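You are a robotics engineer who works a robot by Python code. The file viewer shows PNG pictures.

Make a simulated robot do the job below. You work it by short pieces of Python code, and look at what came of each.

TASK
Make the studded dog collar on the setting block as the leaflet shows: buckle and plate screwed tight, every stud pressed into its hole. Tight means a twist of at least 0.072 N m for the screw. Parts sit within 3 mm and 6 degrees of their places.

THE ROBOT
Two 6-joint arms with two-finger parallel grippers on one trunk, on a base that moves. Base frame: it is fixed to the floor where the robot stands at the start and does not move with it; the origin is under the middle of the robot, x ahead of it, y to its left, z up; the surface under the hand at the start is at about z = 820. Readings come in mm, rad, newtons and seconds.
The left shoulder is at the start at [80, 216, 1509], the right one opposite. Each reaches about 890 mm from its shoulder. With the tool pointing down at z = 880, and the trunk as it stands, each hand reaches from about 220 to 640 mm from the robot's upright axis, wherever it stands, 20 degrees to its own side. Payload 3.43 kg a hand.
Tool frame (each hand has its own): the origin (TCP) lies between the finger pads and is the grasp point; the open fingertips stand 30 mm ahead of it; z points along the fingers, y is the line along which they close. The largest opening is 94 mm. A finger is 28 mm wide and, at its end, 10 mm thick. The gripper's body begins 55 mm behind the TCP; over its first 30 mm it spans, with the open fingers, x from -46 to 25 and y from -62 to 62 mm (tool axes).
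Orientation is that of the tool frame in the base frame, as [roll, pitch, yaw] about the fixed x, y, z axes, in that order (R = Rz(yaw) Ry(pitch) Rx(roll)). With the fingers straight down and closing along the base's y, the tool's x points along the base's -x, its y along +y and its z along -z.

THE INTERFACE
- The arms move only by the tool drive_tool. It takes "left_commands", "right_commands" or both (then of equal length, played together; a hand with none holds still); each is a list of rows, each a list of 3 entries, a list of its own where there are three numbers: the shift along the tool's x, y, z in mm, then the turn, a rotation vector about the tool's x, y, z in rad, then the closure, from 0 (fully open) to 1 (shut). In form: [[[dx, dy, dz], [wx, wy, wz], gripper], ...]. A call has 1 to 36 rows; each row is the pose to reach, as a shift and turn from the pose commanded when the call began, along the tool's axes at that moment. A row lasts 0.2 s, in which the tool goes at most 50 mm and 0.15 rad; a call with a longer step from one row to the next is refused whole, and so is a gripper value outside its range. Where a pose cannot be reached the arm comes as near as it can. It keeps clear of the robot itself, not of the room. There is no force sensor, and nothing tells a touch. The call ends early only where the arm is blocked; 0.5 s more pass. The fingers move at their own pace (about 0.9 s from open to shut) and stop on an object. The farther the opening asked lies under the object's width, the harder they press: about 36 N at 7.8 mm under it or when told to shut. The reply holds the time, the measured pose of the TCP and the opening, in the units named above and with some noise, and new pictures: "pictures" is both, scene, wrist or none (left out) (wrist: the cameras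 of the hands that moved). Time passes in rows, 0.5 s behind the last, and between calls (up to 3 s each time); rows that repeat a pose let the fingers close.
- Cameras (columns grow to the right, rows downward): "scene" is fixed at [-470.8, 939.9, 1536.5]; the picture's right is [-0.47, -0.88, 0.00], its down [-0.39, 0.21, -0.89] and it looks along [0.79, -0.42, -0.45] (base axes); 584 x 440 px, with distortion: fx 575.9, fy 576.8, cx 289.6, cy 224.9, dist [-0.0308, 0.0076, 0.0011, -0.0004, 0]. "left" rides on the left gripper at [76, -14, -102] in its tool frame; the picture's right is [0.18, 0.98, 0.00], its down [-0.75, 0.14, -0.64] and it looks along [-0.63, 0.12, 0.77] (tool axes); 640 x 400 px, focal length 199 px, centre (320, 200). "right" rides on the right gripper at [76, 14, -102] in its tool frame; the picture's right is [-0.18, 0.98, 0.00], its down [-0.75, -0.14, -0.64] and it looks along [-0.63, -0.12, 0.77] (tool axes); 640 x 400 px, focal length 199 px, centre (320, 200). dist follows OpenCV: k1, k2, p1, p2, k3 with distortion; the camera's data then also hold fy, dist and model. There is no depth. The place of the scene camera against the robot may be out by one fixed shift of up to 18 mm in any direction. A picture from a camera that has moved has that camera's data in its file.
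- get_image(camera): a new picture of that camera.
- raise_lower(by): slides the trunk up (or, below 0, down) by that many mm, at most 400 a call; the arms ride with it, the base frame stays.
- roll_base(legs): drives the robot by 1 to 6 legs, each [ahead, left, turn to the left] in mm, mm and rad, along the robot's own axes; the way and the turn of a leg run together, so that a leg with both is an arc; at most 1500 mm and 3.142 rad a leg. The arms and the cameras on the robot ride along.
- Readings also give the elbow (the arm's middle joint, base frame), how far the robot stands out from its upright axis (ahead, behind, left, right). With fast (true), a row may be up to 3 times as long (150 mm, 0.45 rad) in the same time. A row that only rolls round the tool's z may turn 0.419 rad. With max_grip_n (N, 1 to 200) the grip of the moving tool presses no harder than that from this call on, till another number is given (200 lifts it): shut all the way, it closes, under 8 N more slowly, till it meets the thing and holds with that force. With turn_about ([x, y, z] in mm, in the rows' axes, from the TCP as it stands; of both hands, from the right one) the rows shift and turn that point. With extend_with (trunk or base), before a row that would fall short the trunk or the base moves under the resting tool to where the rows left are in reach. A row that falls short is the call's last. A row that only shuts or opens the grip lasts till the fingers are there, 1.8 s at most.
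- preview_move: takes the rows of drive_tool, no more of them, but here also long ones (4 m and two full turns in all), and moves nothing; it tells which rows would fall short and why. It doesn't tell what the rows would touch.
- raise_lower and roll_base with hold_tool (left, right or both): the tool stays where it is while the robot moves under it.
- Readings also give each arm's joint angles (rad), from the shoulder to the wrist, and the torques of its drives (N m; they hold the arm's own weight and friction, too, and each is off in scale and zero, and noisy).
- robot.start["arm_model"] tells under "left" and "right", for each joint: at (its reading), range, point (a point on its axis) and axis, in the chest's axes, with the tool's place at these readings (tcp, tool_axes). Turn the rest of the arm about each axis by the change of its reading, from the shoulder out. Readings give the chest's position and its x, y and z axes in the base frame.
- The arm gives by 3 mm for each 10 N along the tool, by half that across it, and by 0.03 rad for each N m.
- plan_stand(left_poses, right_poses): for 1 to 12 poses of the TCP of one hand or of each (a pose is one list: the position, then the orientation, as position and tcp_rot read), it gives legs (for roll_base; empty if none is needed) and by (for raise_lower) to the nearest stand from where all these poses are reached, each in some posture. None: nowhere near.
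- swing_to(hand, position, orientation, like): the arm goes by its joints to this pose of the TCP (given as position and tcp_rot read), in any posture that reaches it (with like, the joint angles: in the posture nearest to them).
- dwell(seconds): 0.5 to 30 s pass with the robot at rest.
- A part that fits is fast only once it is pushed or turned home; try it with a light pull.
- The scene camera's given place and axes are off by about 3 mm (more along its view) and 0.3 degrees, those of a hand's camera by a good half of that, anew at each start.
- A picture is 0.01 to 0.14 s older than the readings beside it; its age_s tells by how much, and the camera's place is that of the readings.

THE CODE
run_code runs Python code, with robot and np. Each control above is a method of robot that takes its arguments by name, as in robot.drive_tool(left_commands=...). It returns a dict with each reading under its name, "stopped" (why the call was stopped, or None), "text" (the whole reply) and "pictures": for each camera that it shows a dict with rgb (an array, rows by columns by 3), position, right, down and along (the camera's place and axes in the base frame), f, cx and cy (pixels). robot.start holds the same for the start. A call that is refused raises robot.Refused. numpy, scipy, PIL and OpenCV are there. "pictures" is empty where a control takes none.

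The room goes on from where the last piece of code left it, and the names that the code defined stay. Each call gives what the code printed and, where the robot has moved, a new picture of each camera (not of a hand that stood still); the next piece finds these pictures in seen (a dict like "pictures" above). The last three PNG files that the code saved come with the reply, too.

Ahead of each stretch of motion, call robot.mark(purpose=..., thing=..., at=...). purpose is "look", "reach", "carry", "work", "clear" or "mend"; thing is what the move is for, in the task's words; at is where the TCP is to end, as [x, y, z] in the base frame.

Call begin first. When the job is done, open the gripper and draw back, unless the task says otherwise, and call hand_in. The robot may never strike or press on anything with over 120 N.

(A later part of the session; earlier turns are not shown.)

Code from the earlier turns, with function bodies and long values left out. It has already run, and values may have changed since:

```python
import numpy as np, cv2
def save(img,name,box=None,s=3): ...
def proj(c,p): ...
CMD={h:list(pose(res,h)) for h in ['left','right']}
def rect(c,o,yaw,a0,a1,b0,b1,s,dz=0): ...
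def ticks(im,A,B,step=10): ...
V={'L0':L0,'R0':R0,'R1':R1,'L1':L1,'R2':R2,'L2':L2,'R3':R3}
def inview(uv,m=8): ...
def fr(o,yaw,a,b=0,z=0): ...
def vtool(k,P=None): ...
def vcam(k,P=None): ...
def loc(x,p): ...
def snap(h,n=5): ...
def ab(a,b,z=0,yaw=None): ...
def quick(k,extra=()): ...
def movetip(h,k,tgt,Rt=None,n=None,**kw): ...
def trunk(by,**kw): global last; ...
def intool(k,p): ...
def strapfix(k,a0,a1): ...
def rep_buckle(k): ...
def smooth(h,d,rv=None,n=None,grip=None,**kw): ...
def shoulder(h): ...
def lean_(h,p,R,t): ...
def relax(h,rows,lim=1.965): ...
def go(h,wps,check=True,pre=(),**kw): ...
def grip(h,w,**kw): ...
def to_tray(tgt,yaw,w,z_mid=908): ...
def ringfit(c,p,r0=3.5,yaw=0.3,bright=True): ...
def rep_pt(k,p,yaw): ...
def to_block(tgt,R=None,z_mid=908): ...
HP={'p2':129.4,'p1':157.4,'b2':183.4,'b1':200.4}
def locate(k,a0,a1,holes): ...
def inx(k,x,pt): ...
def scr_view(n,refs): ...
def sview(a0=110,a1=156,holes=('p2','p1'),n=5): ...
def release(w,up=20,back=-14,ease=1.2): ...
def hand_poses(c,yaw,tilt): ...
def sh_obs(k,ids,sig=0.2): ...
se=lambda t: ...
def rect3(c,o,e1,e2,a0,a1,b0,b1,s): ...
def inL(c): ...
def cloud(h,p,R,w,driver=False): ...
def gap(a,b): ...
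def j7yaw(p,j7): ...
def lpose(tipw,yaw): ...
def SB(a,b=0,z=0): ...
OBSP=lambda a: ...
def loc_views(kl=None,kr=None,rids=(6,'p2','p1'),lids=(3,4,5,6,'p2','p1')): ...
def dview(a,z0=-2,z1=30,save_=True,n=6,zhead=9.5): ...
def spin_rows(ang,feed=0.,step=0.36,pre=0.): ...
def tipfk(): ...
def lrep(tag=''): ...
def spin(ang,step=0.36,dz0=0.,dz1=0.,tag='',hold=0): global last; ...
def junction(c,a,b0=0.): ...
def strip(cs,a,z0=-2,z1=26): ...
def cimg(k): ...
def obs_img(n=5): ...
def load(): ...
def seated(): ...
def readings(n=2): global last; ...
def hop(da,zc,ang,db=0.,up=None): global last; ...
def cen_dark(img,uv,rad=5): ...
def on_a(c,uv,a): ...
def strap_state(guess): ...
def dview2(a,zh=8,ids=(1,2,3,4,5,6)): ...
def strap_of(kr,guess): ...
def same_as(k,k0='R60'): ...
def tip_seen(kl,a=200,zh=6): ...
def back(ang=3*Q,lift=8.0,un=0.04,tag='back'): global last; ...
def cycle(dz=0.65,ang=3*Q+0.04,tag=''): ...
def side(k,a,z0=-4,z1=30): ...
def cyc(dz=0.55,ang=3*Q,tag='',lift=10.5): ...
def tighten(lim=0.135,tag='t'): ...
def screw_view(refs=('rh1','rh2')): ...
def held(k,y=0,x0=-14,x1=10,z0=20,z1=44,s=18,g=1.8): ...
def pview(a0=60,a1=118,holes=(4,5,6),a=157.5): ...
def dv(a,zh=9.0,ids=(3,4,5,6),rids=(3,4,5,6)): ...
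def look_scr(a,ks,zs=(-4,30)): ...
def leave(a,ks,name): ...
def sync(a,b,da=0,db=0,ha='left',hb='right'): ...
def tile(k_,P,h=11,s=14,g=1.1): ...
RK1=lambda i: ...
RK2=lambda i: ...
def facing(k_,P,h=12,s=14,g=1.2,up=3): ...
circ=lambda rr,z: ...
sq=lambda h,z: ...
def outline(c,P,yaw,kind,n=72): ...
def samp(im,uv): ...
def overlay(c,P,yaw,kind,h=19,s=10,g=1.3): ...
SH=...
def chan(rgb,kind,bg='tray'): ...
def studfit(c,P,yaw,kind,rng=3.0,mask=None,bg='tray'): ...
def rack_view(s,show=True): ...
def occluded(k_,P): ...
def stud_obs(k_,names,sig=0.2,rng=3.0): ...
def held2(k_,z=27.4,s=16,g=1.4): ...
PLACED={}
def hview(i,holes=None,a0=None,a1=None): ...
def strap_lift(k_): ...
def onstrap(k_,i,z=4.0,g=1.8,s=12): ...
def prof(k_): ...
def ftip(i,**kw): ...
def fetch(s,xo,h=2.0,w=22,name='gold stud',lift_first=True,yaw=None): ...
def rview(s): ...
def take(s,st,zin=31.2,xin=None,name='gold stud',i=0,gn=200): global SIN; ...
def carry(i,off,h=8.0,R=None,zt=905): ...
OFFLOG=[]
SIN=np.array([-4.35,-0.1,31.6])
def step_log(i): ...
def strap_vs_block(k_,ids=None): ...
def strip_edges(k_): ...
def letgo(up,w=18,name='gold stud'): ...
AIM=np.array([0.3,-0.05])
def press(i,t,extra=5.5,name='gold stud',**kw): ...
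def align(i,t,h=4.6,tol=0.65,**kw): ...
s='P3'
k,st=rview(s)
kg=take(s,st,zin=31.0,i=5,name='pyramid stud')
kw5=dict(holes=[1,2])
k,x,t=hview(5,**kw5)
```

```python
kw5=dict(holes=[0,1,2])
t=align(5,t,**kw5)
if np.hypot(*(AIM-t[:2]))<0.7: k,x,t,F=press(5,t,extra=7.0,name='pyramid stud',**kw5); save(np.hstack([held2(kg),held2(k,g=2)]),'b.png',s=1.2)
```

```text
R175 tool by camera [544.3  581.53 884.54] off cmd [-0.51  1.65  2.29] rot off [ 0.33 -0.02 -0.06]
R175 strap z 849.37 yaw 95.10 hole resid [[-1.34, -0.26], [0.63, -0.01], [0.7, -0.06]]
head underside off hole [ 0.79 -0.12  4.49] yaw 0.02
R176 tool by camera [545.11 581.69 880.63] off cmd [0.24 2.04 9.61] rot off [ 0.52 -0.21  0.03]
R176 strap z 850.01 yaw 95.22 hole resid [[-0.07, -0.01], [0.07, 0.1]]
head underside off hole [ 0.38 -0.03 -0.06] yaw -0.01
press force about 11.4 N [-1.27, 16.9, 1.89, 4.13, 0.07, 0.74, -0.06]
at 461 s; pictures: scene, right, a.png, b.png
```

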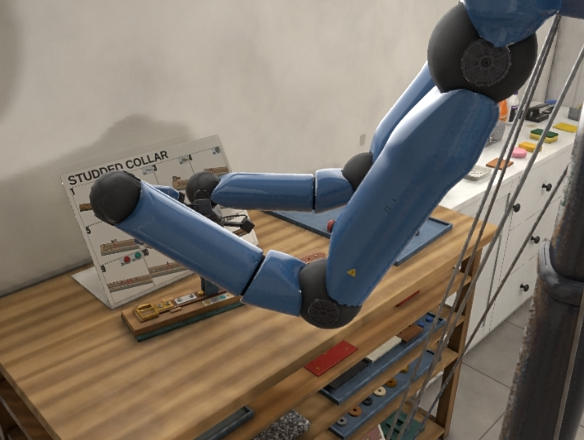

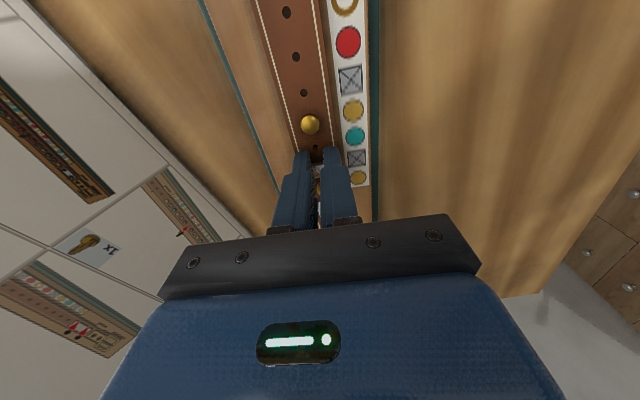

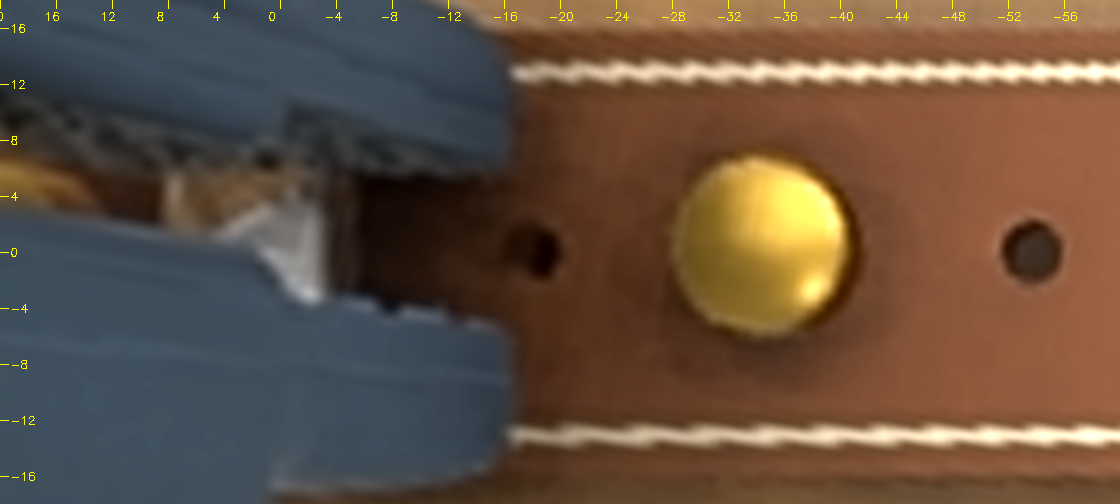

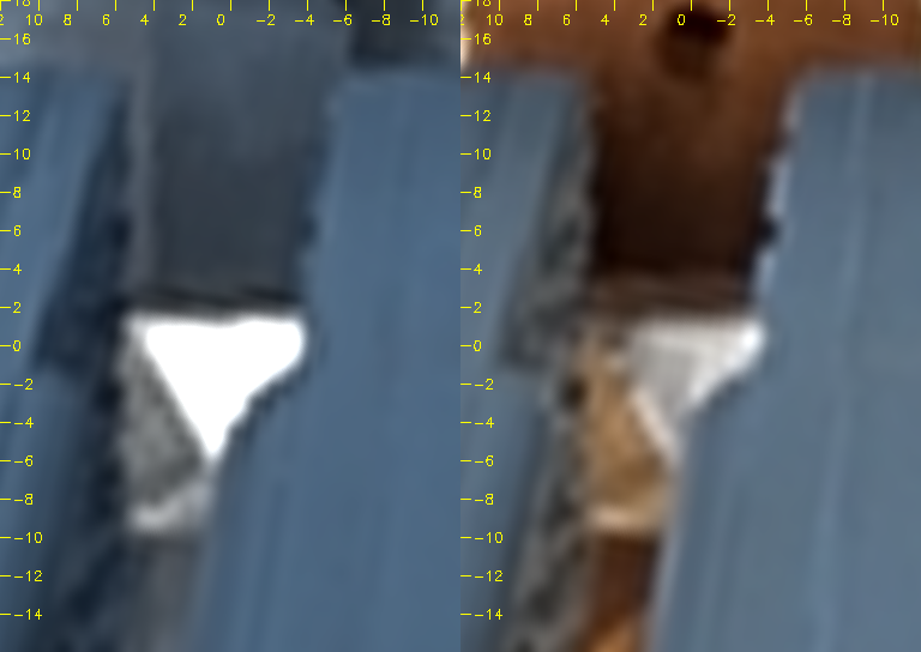

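```python
def hview(i,holes=None,a0=None,a1=None,studs=()):
    a=i*17.9; k=snap('right'); holes=[j for j in range(i-4,i-1) if j>=-6 and j not in PLACED] if holes is None else holes
    c=vcam(k); holes=[j for j in holes if inview(proj(c,SB(HP[j] if isinstance(j,str) else j*17.9,0,0)),24)]
    a0=a-62 if a0 is None else a0; a1=a-18 if a1 is None else a1
    if holes: x=locate(k,a0,a1,holes)
    else: x=strapfix(k,a0,a1); V[k]['strap']=x
    so=[loc(x,studfit(c,fr(x[:3],x[3],j*17.9),x[3],PLACED[j],bg='strap'))[:2]-[j*17.9,0] for j in range(i-4,i-1) if j in PLACED and PLACED[j] in SH and inview(proj(c,SB(j*17.9,0,3)),28)]
    if so: print('   placed studs off',np.round(so,2).tolist())
    if not holes: x[:3]=fr(x[:3],x[3],np.mean(so,0)[0]-SOFF); print('   strap z %.2f'%x[2])
    t=inx(k,x,SIN)-[a,0,0]; print('head underside off hole',t,'yaw',np.degrees(np.arctan2(-vtool(k)[1][1,0],-vtool(k)[1][0,0])-x[3]).round(2))
    save((ticks(*rect(vcam(k),fr(x[:3],x[3],a),x[3],-60,20,-18,18,14)[:3],4)*1.4).clip(0,255),'a.png',s=1); return k,x,t
SOFF=0.3
letgo(5.8,name='pyramid stud'); PLACED[5]='P'
OFFS=np.array([-1.8,0.9,0.5])
s='P2'; fetch(s,-4.5,h=1.3,w=21,name='pyramid stud'); k,st=rview(s)
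```

```text
right fk [611.62  -6.76 870.2 ] -cmd [-2.02  1.62 -0.9 ] read-fk [-1.02  0.06 -0.5 ] rot [ 0.42 -0.06 -0.05] dq [ 2.4 -5.9  0.   3.4  7.3  0.4 -0.4] open 20.8 tq [-1.13, 12.36, 1.74, 7.95, -0.15, 0.26, -0.1] cz 1424.3 t 466.0
R177 tool by camera [611.67  -8.04 869.26] off cmd [-1.98  0.34 -1.84] rot off [ 0.27 -0.   -0.07]
['P1', 'P2', 'T1'] v [-0.09  1.32  0.39]
P2 in tool [-4.45 -0.92 29.36] | fk tip height -0.09
at 466 s; pictures: scene, right, a.png
```

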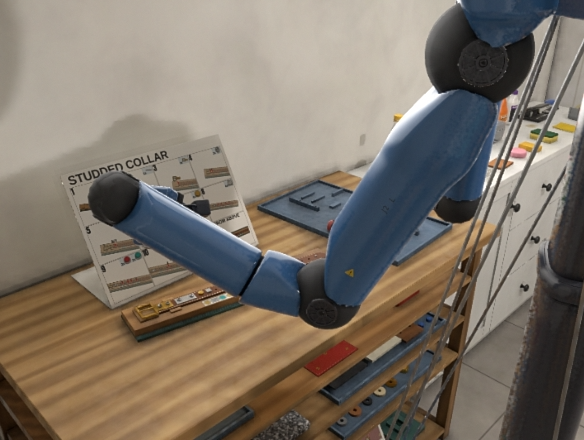

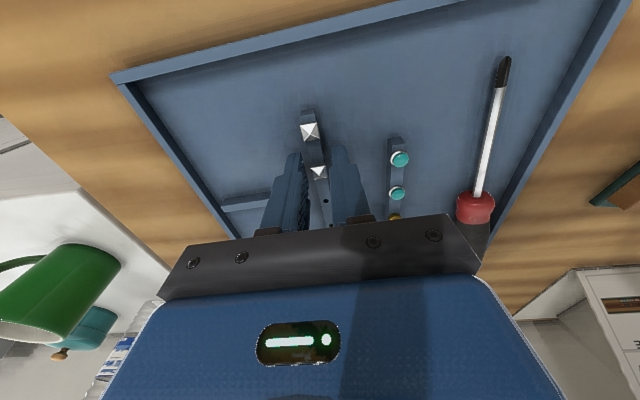

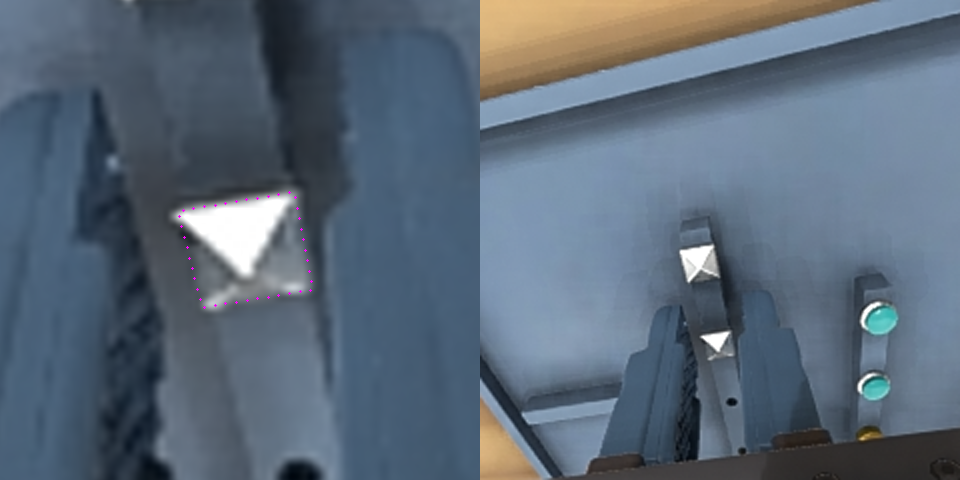

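```python
def adjust(s,st,zin=31.0,gz=1.15,xin=None):
    p0,R0_=CMD['right']; smooth('right',R0_@np.array([0 if xin is None else (st[0]-xin)*0.8,st[1]*0.7,(st[2]-zin)*gz]),n=1,quiet=True); return rview(s)
k,st=adjust(s,st)
if 30.6<st[2]<32:
    kg=take(s,st,zin=st[2],i=2,name='pyramid stud'); SIN[1]=-0.1
    save(np.hstack([held2('R173'),held2(kg)]),'b.png',s=1.2)
```

```text
R178 tool by camera [611.59  -6.7  871.93] off cmd [-2.28  2.3  -1.06] rot off [ 0.27 -0.13 -0.04]
['P1', 'P2', 'T1'] v [ 0.18 -0.1   0.1 ]
P2 in tool [-4.23 -0.78 31.75] | fk tip height 2.14
R179 tool by camera [610.51  -6.54 873.29] off cmd [-3.59  3.12  0.3 ] rot off [ 0.29 -0.02 -0.1 ]
['P1', 'T1'] opening 9.8 stud in tool [-4.92 -0.01 31.72] fk tip height 2.14
at 468 s; pictures: scene, right, a.png, b.png
```

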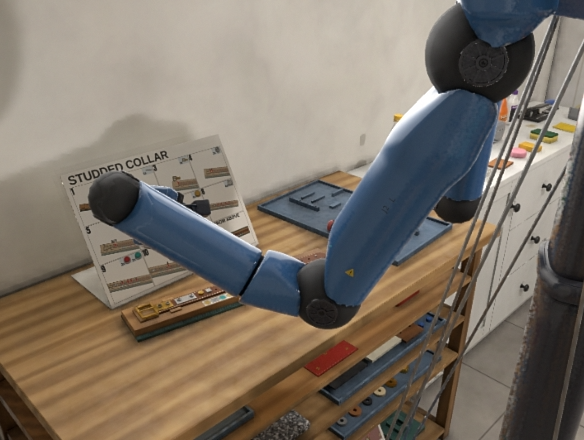

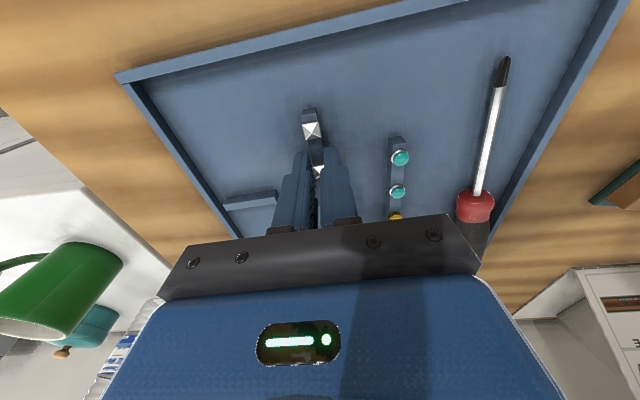

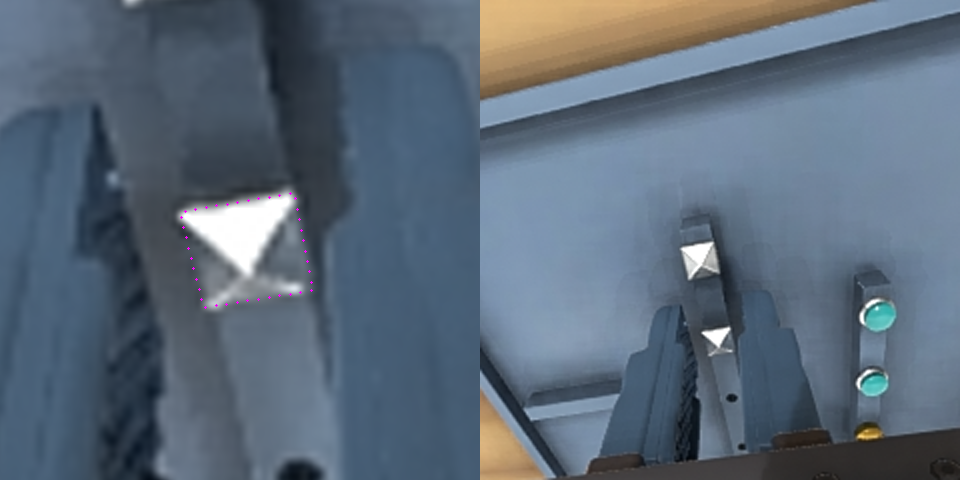

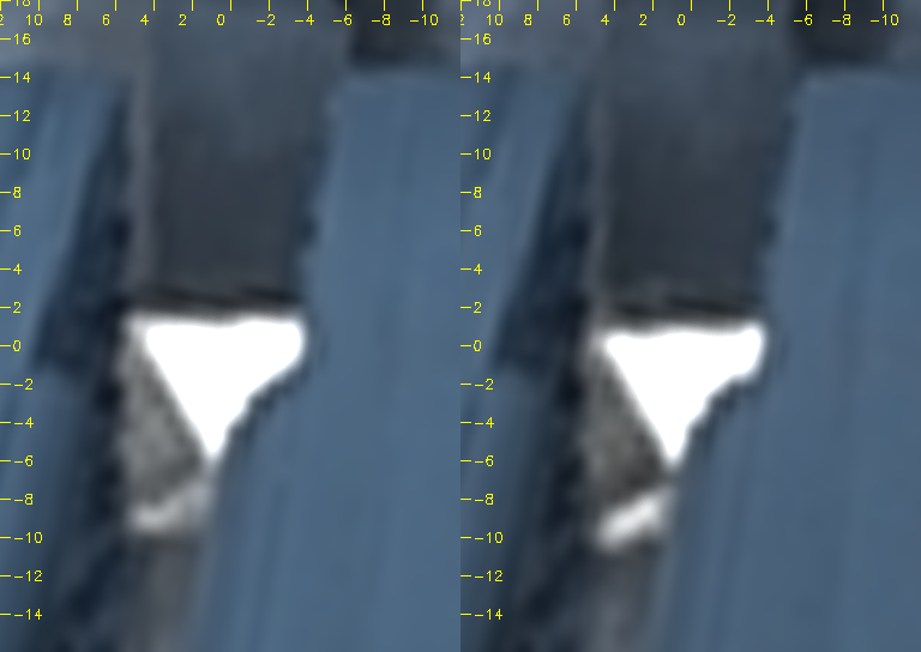

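```python
SIN=np.array([-4.9,-0.1,31.5])
def set_stud(i,off,name,extra=7.0,h=7.5,**kw):
    carry(i,off,h=h)
    k,x,t=hview(i,**kw); print('offset was',OFFLOG[-1][1]+ab(*(t-[0,0,h])))
    if np.hypot(*t[:2])>4 or t[2]<3.5: return k,x,t,0
    t=align(i,t,**kw)
    if np.hypot(*(AIM-t[:2]))>0.75: return k,x,t,0
    k,x,t,F=press(i,t,extra=extra,name=name,**kw); save(np.hstack([held2(kg),held2(k,g=2)]),'b.png',s=1.2); return k,x,t,F
k,x,t,F=set_stud(2,(-1.0,1.2,3.8),'pyramid stud')
```

```text
right fk [547.76 524.61 889.49] -cmd [-2.26 -1.2   3.68] read-fk [ 1.54 -0.11 -1.19] rot [ 0.4  -0.25  0.08] dq [ -2.7 -11.6   0.   28.3  -0.   -8.4   1.3] open 9.8 tq [-0.67, 20.64, 1.61, 7.28, -0.03, 0.32, -0.05] cz 1423.9 t 471.2
R180 tool by camera [548.65 524.8  888.88] off cmd [-1.37 -1.01  3.07] rot off [ 0.47 -0.32  0.01]
R180 strap z 849.72 yaw 95.00 hole resid [[-0.03, -0.01], [-0.02, -0.04], [0.05, -0.02]]
head underside off hole [-1.56 -1.67  7.7 ] yaw 0.19
offset was [-2.53 -0.51  4.  ]
R181 tool by camera [549.4  528.38 885.67] off cmd [-1.52  1.33  2.95] rot off [ 0.4  -0.21  0.12]
R181 strap z 849.64 yaw 95.15 hole resid [[-0.1, -0.03], [0.13, 0.13], [-0.03, -0.04]]
head underside off hole [1.6  0.74 4.56] yaw 0.15
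R182 tool by camera [548.18 527.47 885.26] off cmd [-2.32  1.26  2.54] rot off [ 0.46 -0.33 -0.01]
R182 strap z 849.98 yaw 94.96 hole resid [[-0.05, 0.17], [-0.0, 0.13], [0.06, 0.11]]
head underside off hole [ 0.62 -0.04  3.82] yaw 0.21
R183 tool by camera [549.42 526.4  881.52] off cmd [-1.09  0.35  9.38] rot off [ 0.64 -0.46  0.06]
R183 strap z 850.18 yaw 95.09 hole resid [[-0.03, 0.04], [-0.0, -0.04], [0.04, 0.04]]
head underside off hole [ 0.44 -0.02 -0.11] yaw 0.15
press force about 12.8 N [-0.94, 14.13, 1.3, 4.85, 0.24, 1.29, -0.08]
at 474 s; pictures: scene, right, a.png, b.png
```

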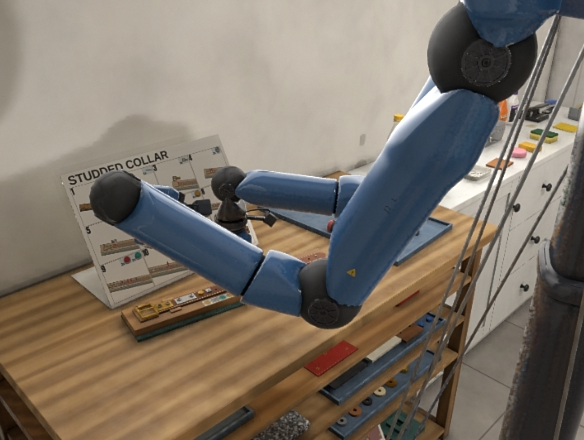

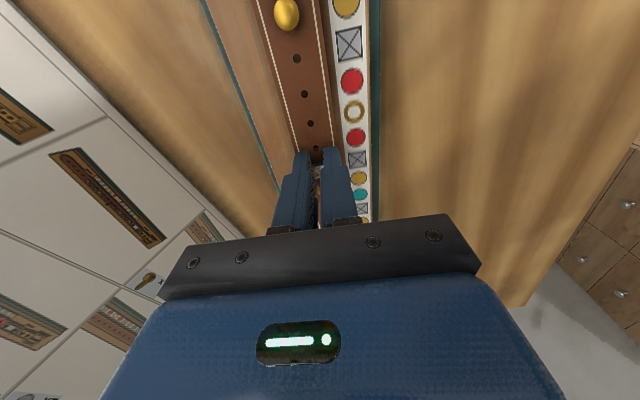

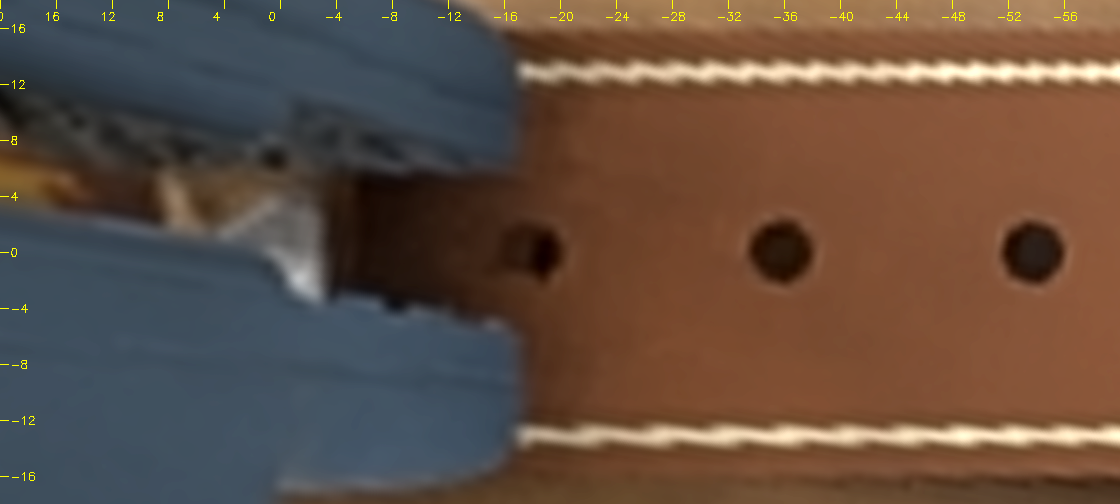

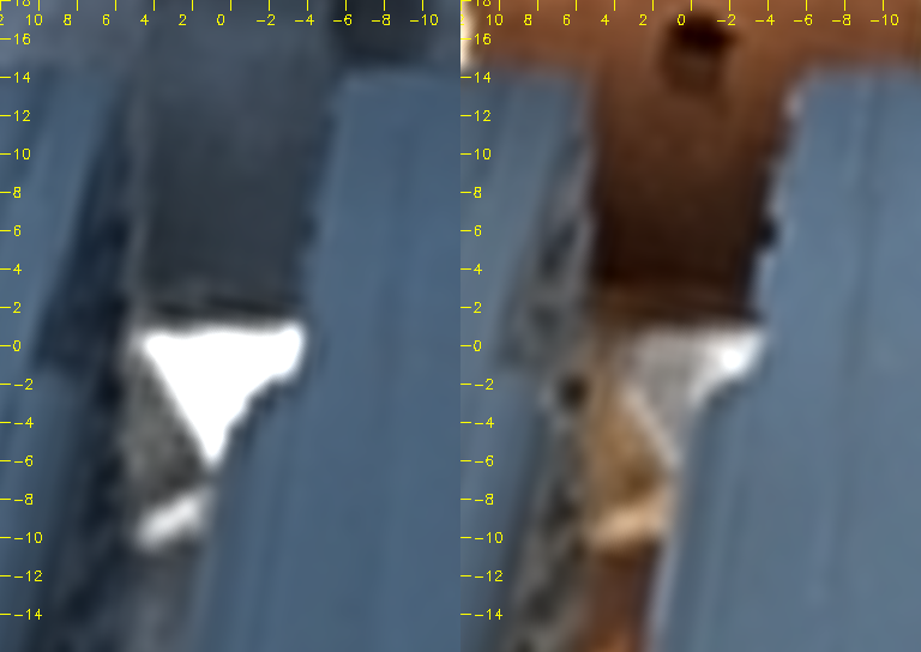

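```python
import inspect
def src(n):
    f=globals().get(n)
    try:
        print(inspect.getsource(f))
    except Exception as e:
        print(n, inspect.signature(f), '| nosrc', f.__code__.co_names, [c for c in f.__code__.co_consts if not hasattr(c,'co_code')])
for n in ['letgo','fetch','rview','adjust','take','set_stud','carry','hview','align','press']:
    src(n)
```

```text
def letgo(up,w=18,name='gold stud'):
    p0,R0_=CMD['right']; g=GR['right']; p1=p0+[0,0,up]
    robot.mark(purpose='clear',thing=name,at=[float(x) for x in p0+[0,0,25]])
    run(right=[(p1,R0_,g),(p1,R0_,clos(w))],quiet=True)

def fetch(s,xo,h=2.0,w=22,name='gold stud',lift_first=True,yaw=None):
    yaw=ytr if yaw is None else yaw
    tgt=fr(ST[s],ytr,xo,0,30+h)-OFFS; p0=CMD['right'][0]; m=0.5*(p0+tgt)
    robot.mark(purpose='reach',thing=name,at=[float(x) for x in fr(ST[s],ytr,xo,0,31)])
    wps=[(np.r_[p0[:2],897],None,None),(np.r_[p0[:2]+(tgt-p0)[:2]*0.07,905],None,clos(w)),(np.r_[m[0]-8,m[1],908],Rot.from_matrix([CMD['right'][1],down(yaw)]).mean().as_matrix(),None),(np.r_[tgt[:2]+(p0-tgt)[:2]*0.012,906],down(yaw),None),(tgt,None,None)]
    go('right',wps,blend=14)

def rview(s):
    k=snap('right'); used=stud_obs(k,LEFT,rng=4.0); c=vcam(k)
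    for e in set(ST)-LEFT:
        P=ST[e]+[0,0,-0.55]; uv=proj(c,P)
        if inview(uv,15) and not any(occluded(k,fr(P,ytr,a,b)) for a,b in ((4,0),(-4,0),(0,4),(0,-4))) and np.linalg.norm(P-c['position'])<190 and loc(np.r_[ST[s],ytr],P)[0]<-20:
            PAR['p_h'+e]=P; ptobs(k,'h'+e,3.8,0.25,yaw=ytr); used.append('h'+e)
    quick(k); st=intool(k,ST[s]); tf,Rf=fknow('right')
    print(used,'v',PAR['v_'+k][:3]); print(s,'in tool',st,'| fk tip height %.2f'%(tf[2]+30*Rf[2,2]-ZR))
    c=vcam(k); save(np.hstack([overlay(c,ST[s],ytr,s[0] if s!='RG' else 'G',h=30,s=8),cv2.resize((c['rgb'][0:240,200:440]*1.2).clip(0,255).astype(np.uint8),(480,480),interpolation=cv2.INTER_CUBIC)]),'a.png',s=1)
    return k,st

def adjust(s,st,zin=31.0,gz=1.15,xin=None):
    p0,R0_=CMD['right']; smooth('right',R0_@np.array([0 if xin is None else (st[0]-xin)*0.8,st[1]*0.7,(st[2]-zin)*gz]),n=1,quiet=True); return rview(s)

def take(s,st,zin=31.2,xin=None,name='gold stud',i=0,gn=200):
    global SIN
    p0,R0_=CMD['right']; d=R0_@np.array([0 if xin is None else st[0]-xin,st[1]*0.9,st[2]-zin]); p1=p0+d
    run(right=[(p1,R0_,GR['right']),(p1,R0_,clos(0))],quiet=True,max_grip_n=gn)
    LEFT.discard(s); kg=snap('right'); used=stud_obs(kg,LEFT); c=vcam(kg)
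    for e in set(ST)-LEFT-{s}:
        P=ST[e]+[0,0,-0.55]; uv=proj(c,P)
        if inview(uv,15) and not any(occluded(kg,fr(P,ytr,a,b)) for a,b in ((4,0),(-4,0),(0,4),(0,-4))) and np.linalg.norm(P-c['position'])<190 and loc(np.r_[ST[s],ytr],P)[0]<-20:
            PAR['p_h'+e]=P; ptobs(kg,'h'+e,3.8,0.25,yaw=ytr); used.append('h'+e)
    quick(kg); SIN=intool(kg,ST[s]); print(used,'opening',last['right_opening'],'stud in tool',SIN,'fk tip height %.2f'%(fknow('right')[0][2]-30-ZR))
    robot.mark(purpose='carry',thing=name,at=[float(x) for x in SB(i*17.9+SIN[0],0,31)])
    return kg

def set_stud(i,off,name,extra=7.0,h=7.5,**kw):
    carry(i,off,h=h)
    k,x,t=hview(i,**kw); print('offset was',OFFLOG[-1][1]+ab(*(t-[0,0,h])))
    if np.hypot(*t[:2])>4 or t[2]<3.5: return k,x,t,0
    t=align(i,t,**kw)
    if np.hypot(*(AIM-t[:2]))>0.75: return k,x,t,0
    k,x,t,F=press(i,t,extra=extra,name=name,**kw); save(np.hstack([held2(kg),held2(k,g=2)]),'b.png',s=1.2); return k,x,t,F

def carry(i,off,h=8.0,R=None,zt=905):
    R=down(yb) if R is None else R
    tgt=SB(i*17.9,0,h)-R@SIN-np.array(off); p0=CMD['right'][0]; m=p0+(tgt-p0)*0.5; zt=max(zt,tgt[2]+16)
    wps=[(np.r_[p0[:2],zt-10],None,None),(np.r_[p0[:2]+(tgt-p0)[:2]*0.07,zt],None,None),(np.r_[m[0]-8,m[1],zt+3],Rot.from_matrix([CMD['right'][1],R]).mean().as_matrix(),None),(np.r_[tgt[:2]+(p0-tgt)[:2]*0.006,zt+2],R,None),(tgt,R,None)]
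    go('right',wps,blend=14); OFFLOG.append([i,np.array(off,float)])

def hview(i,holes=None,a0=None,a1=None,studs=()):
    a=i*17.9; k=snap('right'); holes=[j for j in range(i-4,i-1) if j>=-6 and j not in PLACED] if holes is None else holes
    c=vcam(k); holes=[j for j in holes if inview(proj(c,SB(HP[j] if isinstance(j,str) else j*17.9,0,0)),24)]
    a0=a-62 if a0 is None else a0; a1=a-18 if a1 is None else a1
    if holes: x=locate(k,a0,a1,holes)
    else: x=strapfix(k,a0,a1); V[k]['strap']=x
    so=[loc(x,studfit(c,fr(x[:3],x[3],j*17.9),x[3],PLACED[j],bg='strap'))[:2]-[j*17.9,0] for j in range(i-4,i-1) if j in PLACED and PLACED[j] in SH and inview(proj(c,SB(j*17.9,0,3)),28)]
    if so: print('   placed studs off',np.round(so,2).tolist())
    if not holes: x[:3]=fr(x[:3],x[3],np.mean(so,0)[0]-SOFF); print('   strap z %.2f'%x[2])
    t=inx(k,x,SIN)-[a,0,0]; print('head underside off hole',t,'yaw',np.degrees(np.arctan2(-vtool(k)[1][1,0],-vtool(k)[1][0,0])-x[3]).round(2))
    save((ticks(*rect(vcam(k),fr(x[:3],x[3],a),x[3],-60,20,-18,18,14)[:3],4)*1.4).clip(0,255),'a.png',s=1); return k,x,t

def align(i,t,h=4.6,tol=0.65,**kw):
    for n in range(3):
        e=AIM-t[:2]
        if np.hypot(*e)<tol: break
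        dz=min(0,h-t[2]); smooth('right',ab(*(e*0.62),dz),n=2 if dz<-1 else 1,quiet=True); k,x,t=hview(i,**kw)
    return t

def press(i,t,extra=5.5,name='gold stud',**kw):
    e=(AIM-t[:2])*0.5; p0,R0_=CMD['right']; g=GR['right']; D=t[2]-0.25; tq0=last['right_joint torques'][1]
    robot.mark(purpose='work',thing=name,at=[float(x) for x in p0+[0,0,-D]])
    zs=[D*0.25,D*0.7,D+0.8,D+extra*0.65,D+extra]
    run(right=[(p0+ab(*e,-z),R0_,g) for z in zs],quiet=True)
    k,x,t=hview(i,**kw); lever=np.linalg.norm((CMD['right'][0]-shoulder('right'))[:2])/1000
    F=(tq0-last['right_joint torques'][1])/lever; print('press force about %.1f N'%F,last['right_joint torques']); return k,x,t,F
at 474 s; pictures: none, as the robot has not moved
```

```python
letgo(5.8,name='pyramid stud'); PLACED[2]='P'
OFFS=np.array([-1.8,1.3,-0.8])
fetch('P1',4.5,h=2,w=21,name='pyramid stud')
k,st=rview('P1')
```

```text
right fk [589.7  -13.48 873.16] -cmd [-2.34  3.2   0.06] read-fk [ 1.    0.48 -0.36] rot [ 0.6   0.28 -0.04] dq [-1.  -4.6  0.   4.8  7.3 -9.3  3. ] open 20.8 tq [-1.44, 11.06, 1.62, 7.1, -0.16, 0.22, -0.01] cz 1425.2 t 478.4
R184 tool by camera [589.74 -13.64 874.07] off cmd [-2.3   3.04  0.97] rot off [ 0.49  0.18 -0.07]
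['P1', 'T1'] v [ 0.1  -0.13 -0.69]
P1 in tool [ 4.65 -1.94 33.07] | fk tip height 2.86
at 478 s; pictures: scene, right, a.png
```

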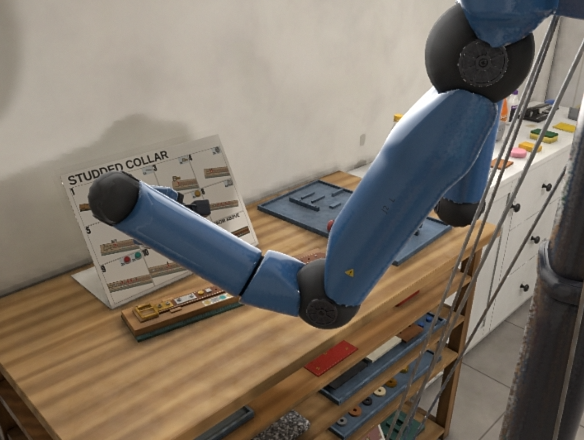

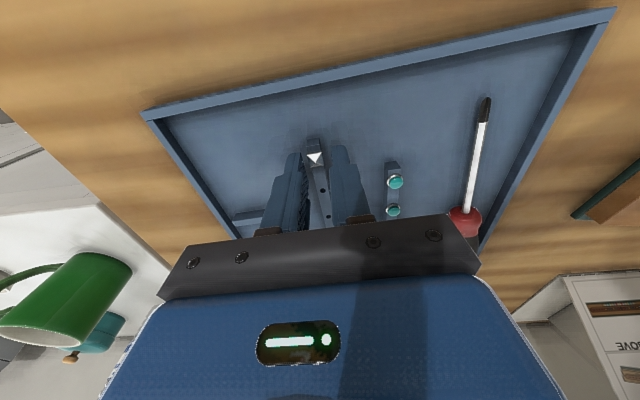

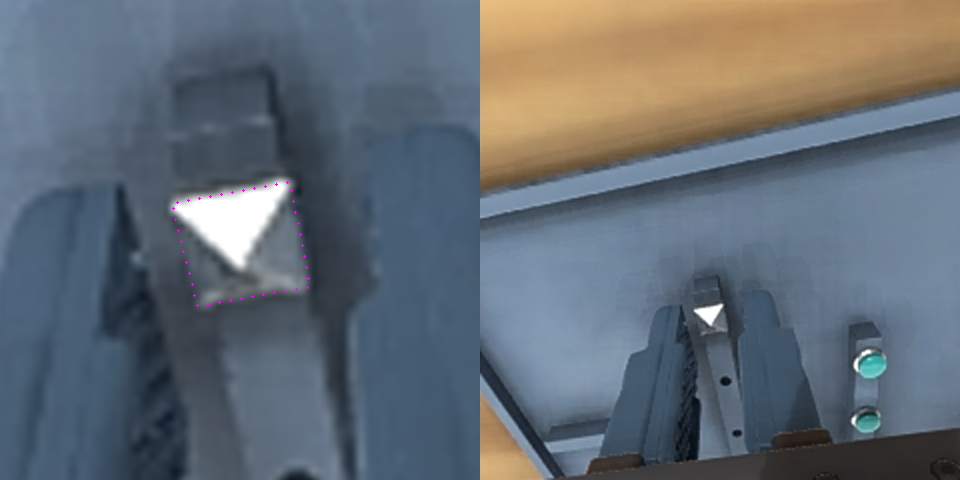

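```python
k,st=adjust('P1',st)
```

```text
R185 tool by camera [591.64 -14.24 870.58] off cmd [-0.86  3.71 -0.14] rot off [0.46 0.17 0.05]
['P1', 'T1'] v [-0.29 -0.87 -0.49]
P1 in tool [ 5.63 -0.12 29.8 ] | fk tip height 0.66
at 479 s; pictures: scene, a.png
```

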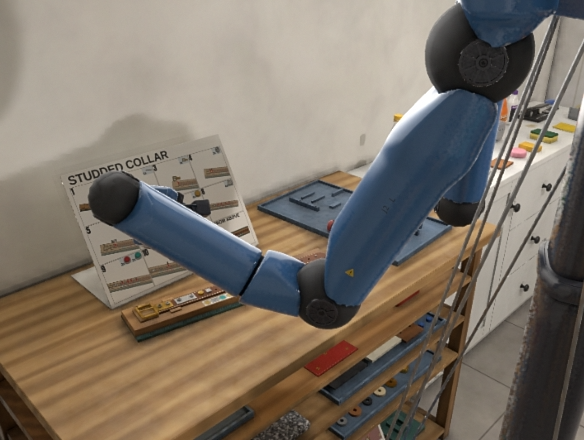

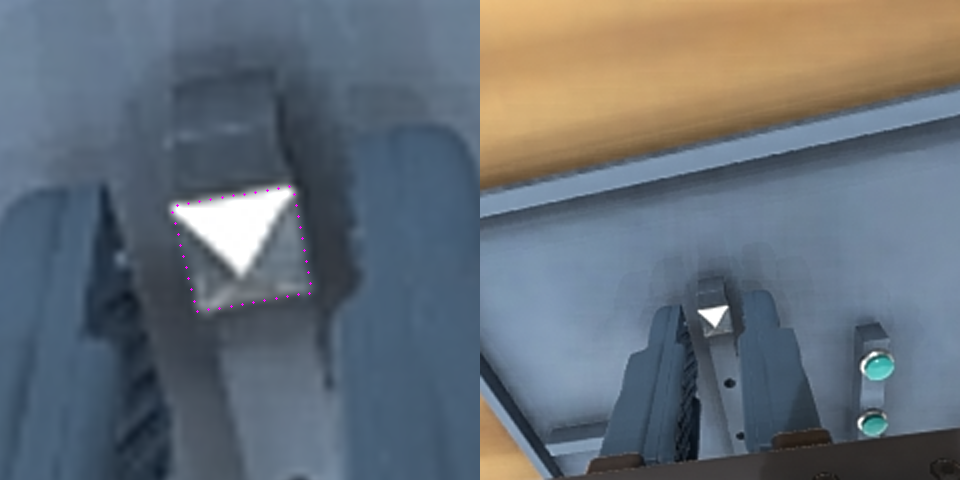

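```python
st[2]=30.5
kg=take('P1',st,zin=31.0,i=-2,name='pyramid stud')
save(np.hstack([held2(kg),held2('R183',g=2) if 'R183' in V else held2(kg)]),'b.png',s=1.2)
```

```text
R186 tool by camera [591.48 -14.62 869.65] off cmd [-1.06  3.43 -1.57] rot off [0.56 0.21 0.01]
['T1'] opening 9.8 stud in tool [ 6.14 -0.52 29.49] fk tip height 1.30
at 480 s; pictures: scene, right, b.png
```

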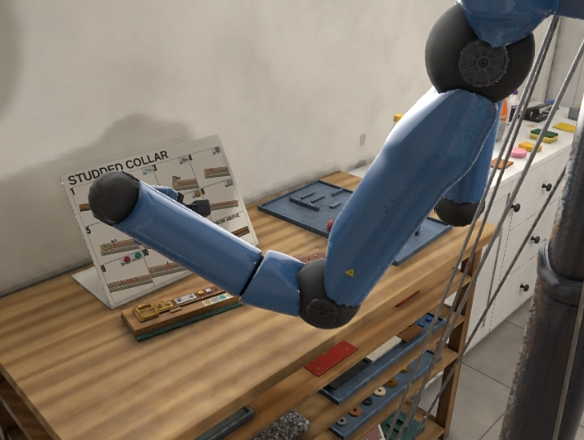

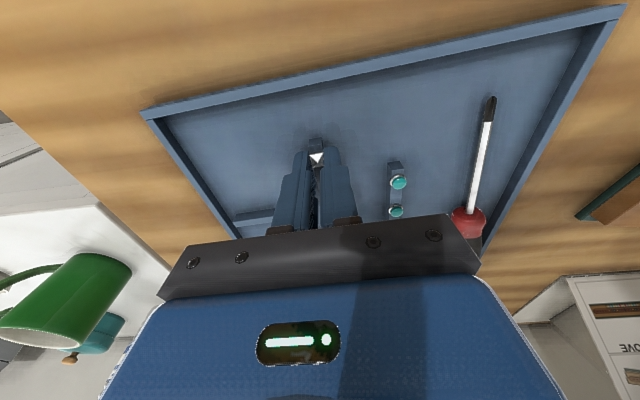

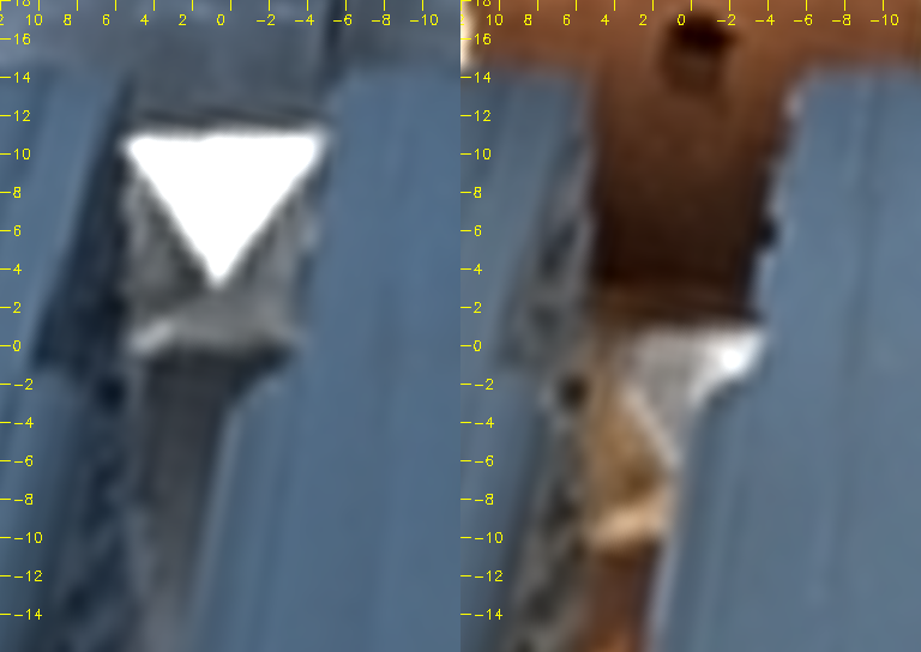

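```python
SIN=np.array([5.4,-0.1,31.05])
k,x,t,F=set_stud(-2,(-2.5,0.8,3.0),'pyramid stud',holes=[-4,-5])
```

```text
right fk [558.28 467.62 891.3 ] -cmd [1.23 2.46 5.13] read-fk [ 1.32 -1.32 -2.2 ] rot [ 0.35 -0.13 -0.01] dq [-0.3  4.8  0.   9.7  2.  -8.3  0.9] open 9.8 tq [0.04, 16.87, 1.72, 7.4, -0.01, 0.08, -0.09] cz 1425.2 t 483.2
R187 tool by camera [557.08 467.14 889.62] off cmd [0.03 1.98 3.45] rot off [ 0.16 -0.06  0.08]
R187 strap z 849.94 yaw 95.13 hole resid [[-0.04, 0.01], [0.04, 0.05]]
   placed studs off [[-0.08, -0.02]]
head underside off hole [1.21 2.81 8.62] yaw 0.13
offset was [0.19 2.26 4.12]
R188 tool by camera [555.27 465.52 887.04] off cmd [-0.07  1.08  4.89] rot off [ 0.1  -0.07 -0.04]
R188 strap z 851.09 yaw 95.02 hole resid [[0.07, 0.04], [-0.07, 0.04]]
   placed studs off [[-0.16, 0.03]]
head underside off hole [0.39 0.39 4.89] yaw 0.12
R189 tool by camera [554.37 465.39 880.23] off cmd [-0.75  1.01  9.72] rot off [ 0.13 -0.34 -0.05]
R189 strap z 849.72 yaw 95.06 hole resid [[0.02, 0.03], [-0.02, 0.03]]
   placed studs off [[-0.19, -0.01]]
head underside off hole [ 0.46 -0.02 -0.56] yaw 0.07
press force about 14.4 N [-1.78, 11.17, 1.8, 3.61, 0.15, 1.32, -0.02]
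at 485 s; pictures: scene, right, a.png, b.png
```

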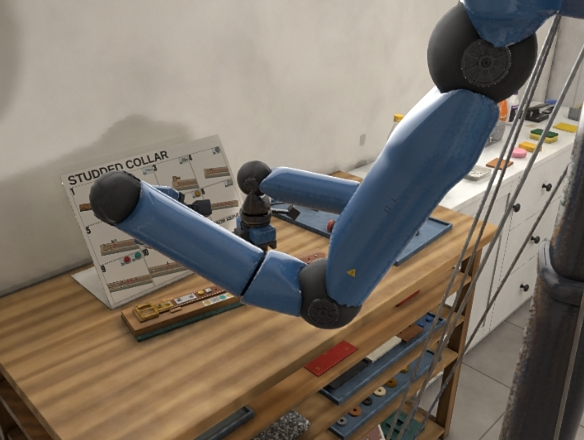

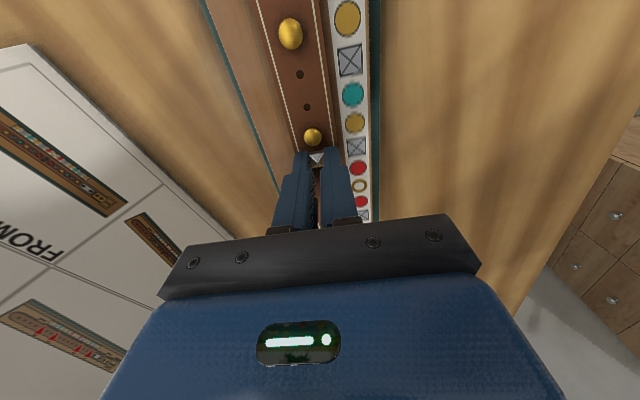

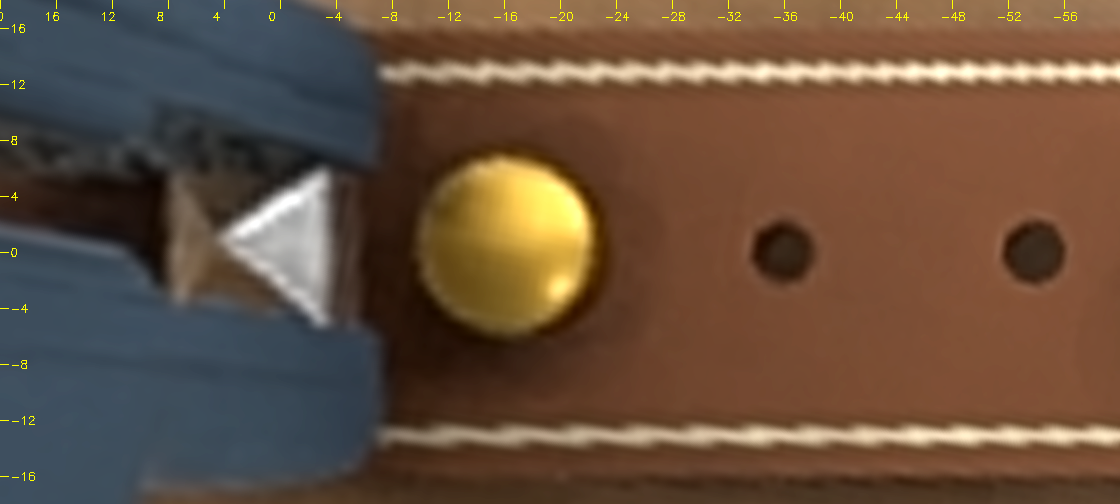

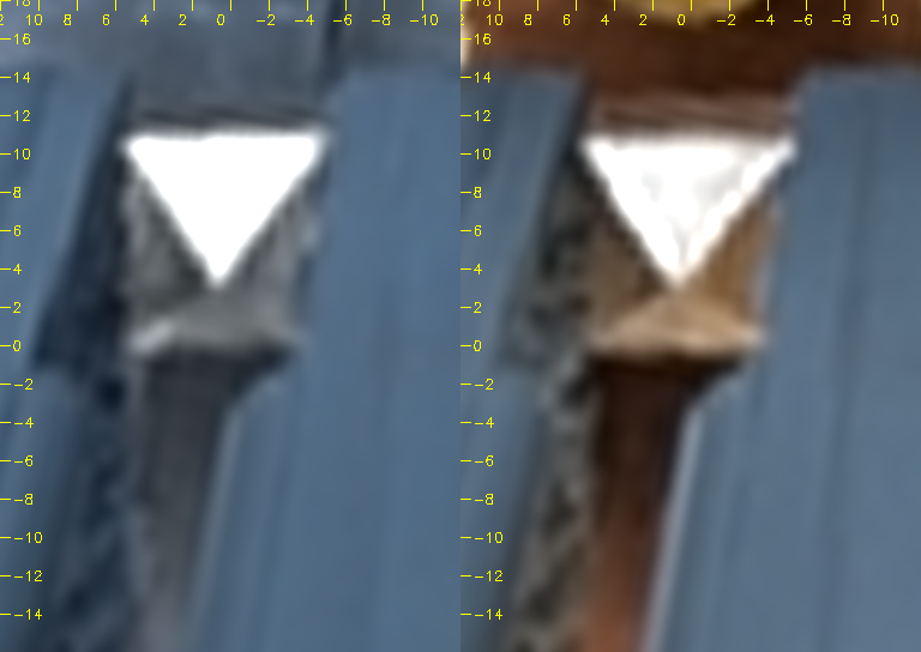

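```python
letgo(5.8,name='pyramid stud'); PLACED[-2]='P'
OFFS=np.array([-1.8,1.6,0.5])
fetch('P4',4.5,h=2,w=21,name='pyramid stud')
k,st=rview('P4')
```

```text
right fk [750.02 107.29 873.91] -cmd [-2.12  2.16  2.11] read-fk [-0.62  0.51 -1.81] rot [ 0.54  0.14 -0.23] dq [ -0.3  -5.    0.   13.7   9.2 -11.6   5.3] open 20.9 tq [-1.1, 18.81, 1.48, 7.64, -0.17, 0.28, -0.03] cz 1424.5 t 489.7
R190 tool by camera [749.48 108.33 873.06] off cmd [-2.66  3.2   1.26] rot off [ 0.36  0.24 -0.3 ]
['R1', 'P4', 'R2', 'hG3', 'hG2'] v [-0.51 -0.4  -0.03]
P4 in tool [ 3.55 -1.85 32.73] | fk tip height 3.61
at 490 s; pictures: scene, right, a.png
```

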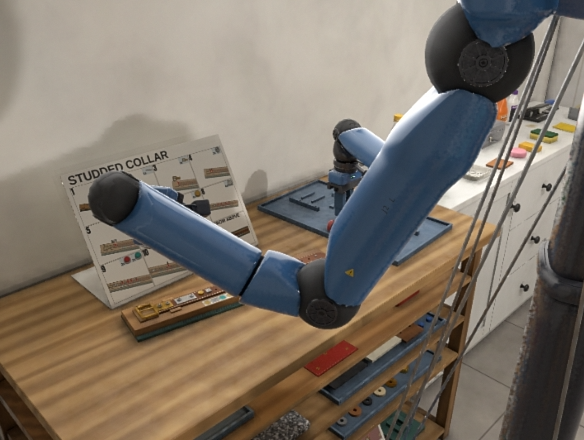

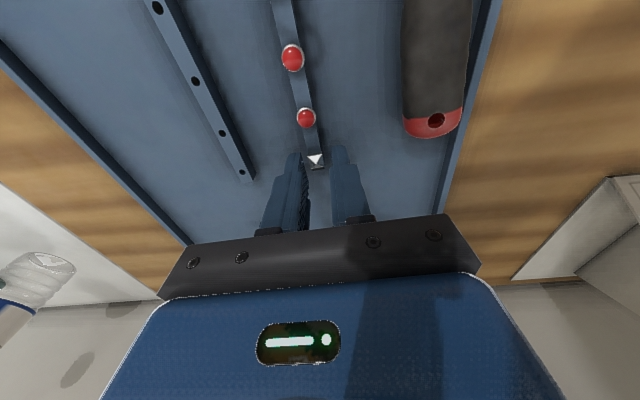

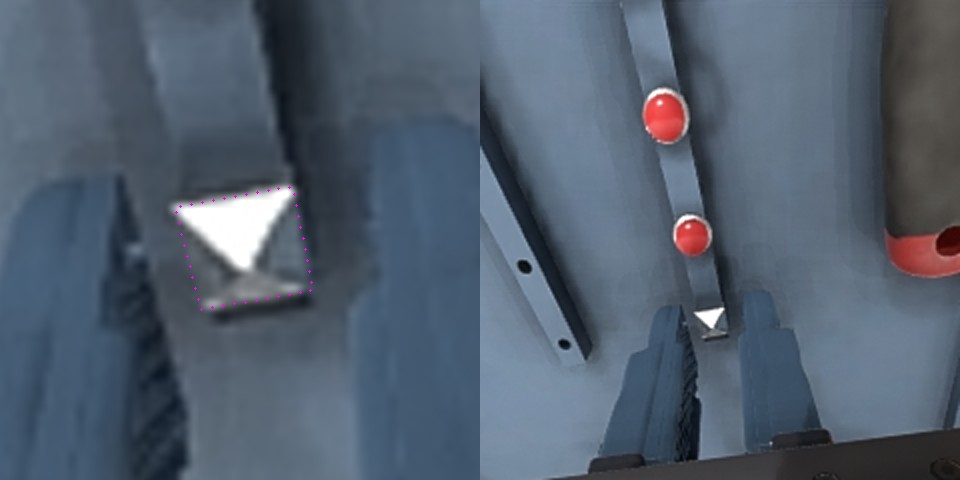

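```python
st[2]=32.9
k,st=adjust('P4',st,gz=1.0)
```

```text
R191 tool by camera [749.01 106.91 869.99] off cmd [-3.57  2.99  0.09] rot off [ 0.47  0.16 -0.23]
['R1', 'P4', 'R2', 'hG3', 'hG2'] v [ 0.85 -0.49  0.25]
P4 in tool [ 3.95 -0.14 29.94] | fk tip height 0.23
at 490 s; pictures: scene, a.png
```

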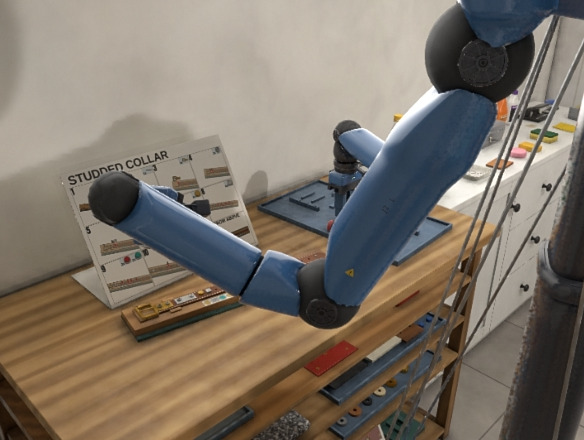

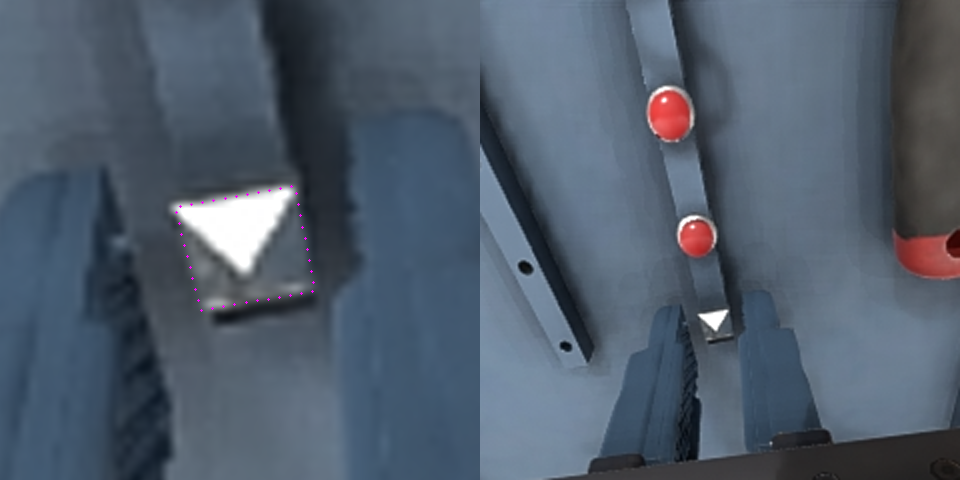

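```python
kg=take('P4',st,zin=31.0,i=-5,name='pyramid stud')
save(np.hstack([held2(kg),held2('R186')]),'b.png',s=1.2)
```

```text
R192 tool by camera [751.58 105.02 870.26] off cmd [-1.04  1.22 -0.7 ] rot off [ 0.43  0.18 -0.24]
['R1', 'R2', 'hG3', 'hG2'] opening 9.9 stud in tool [ 4.06 -0.01 30.37] fk tip height 0.87
at 491 s; pictures: scene, right, b.png
```

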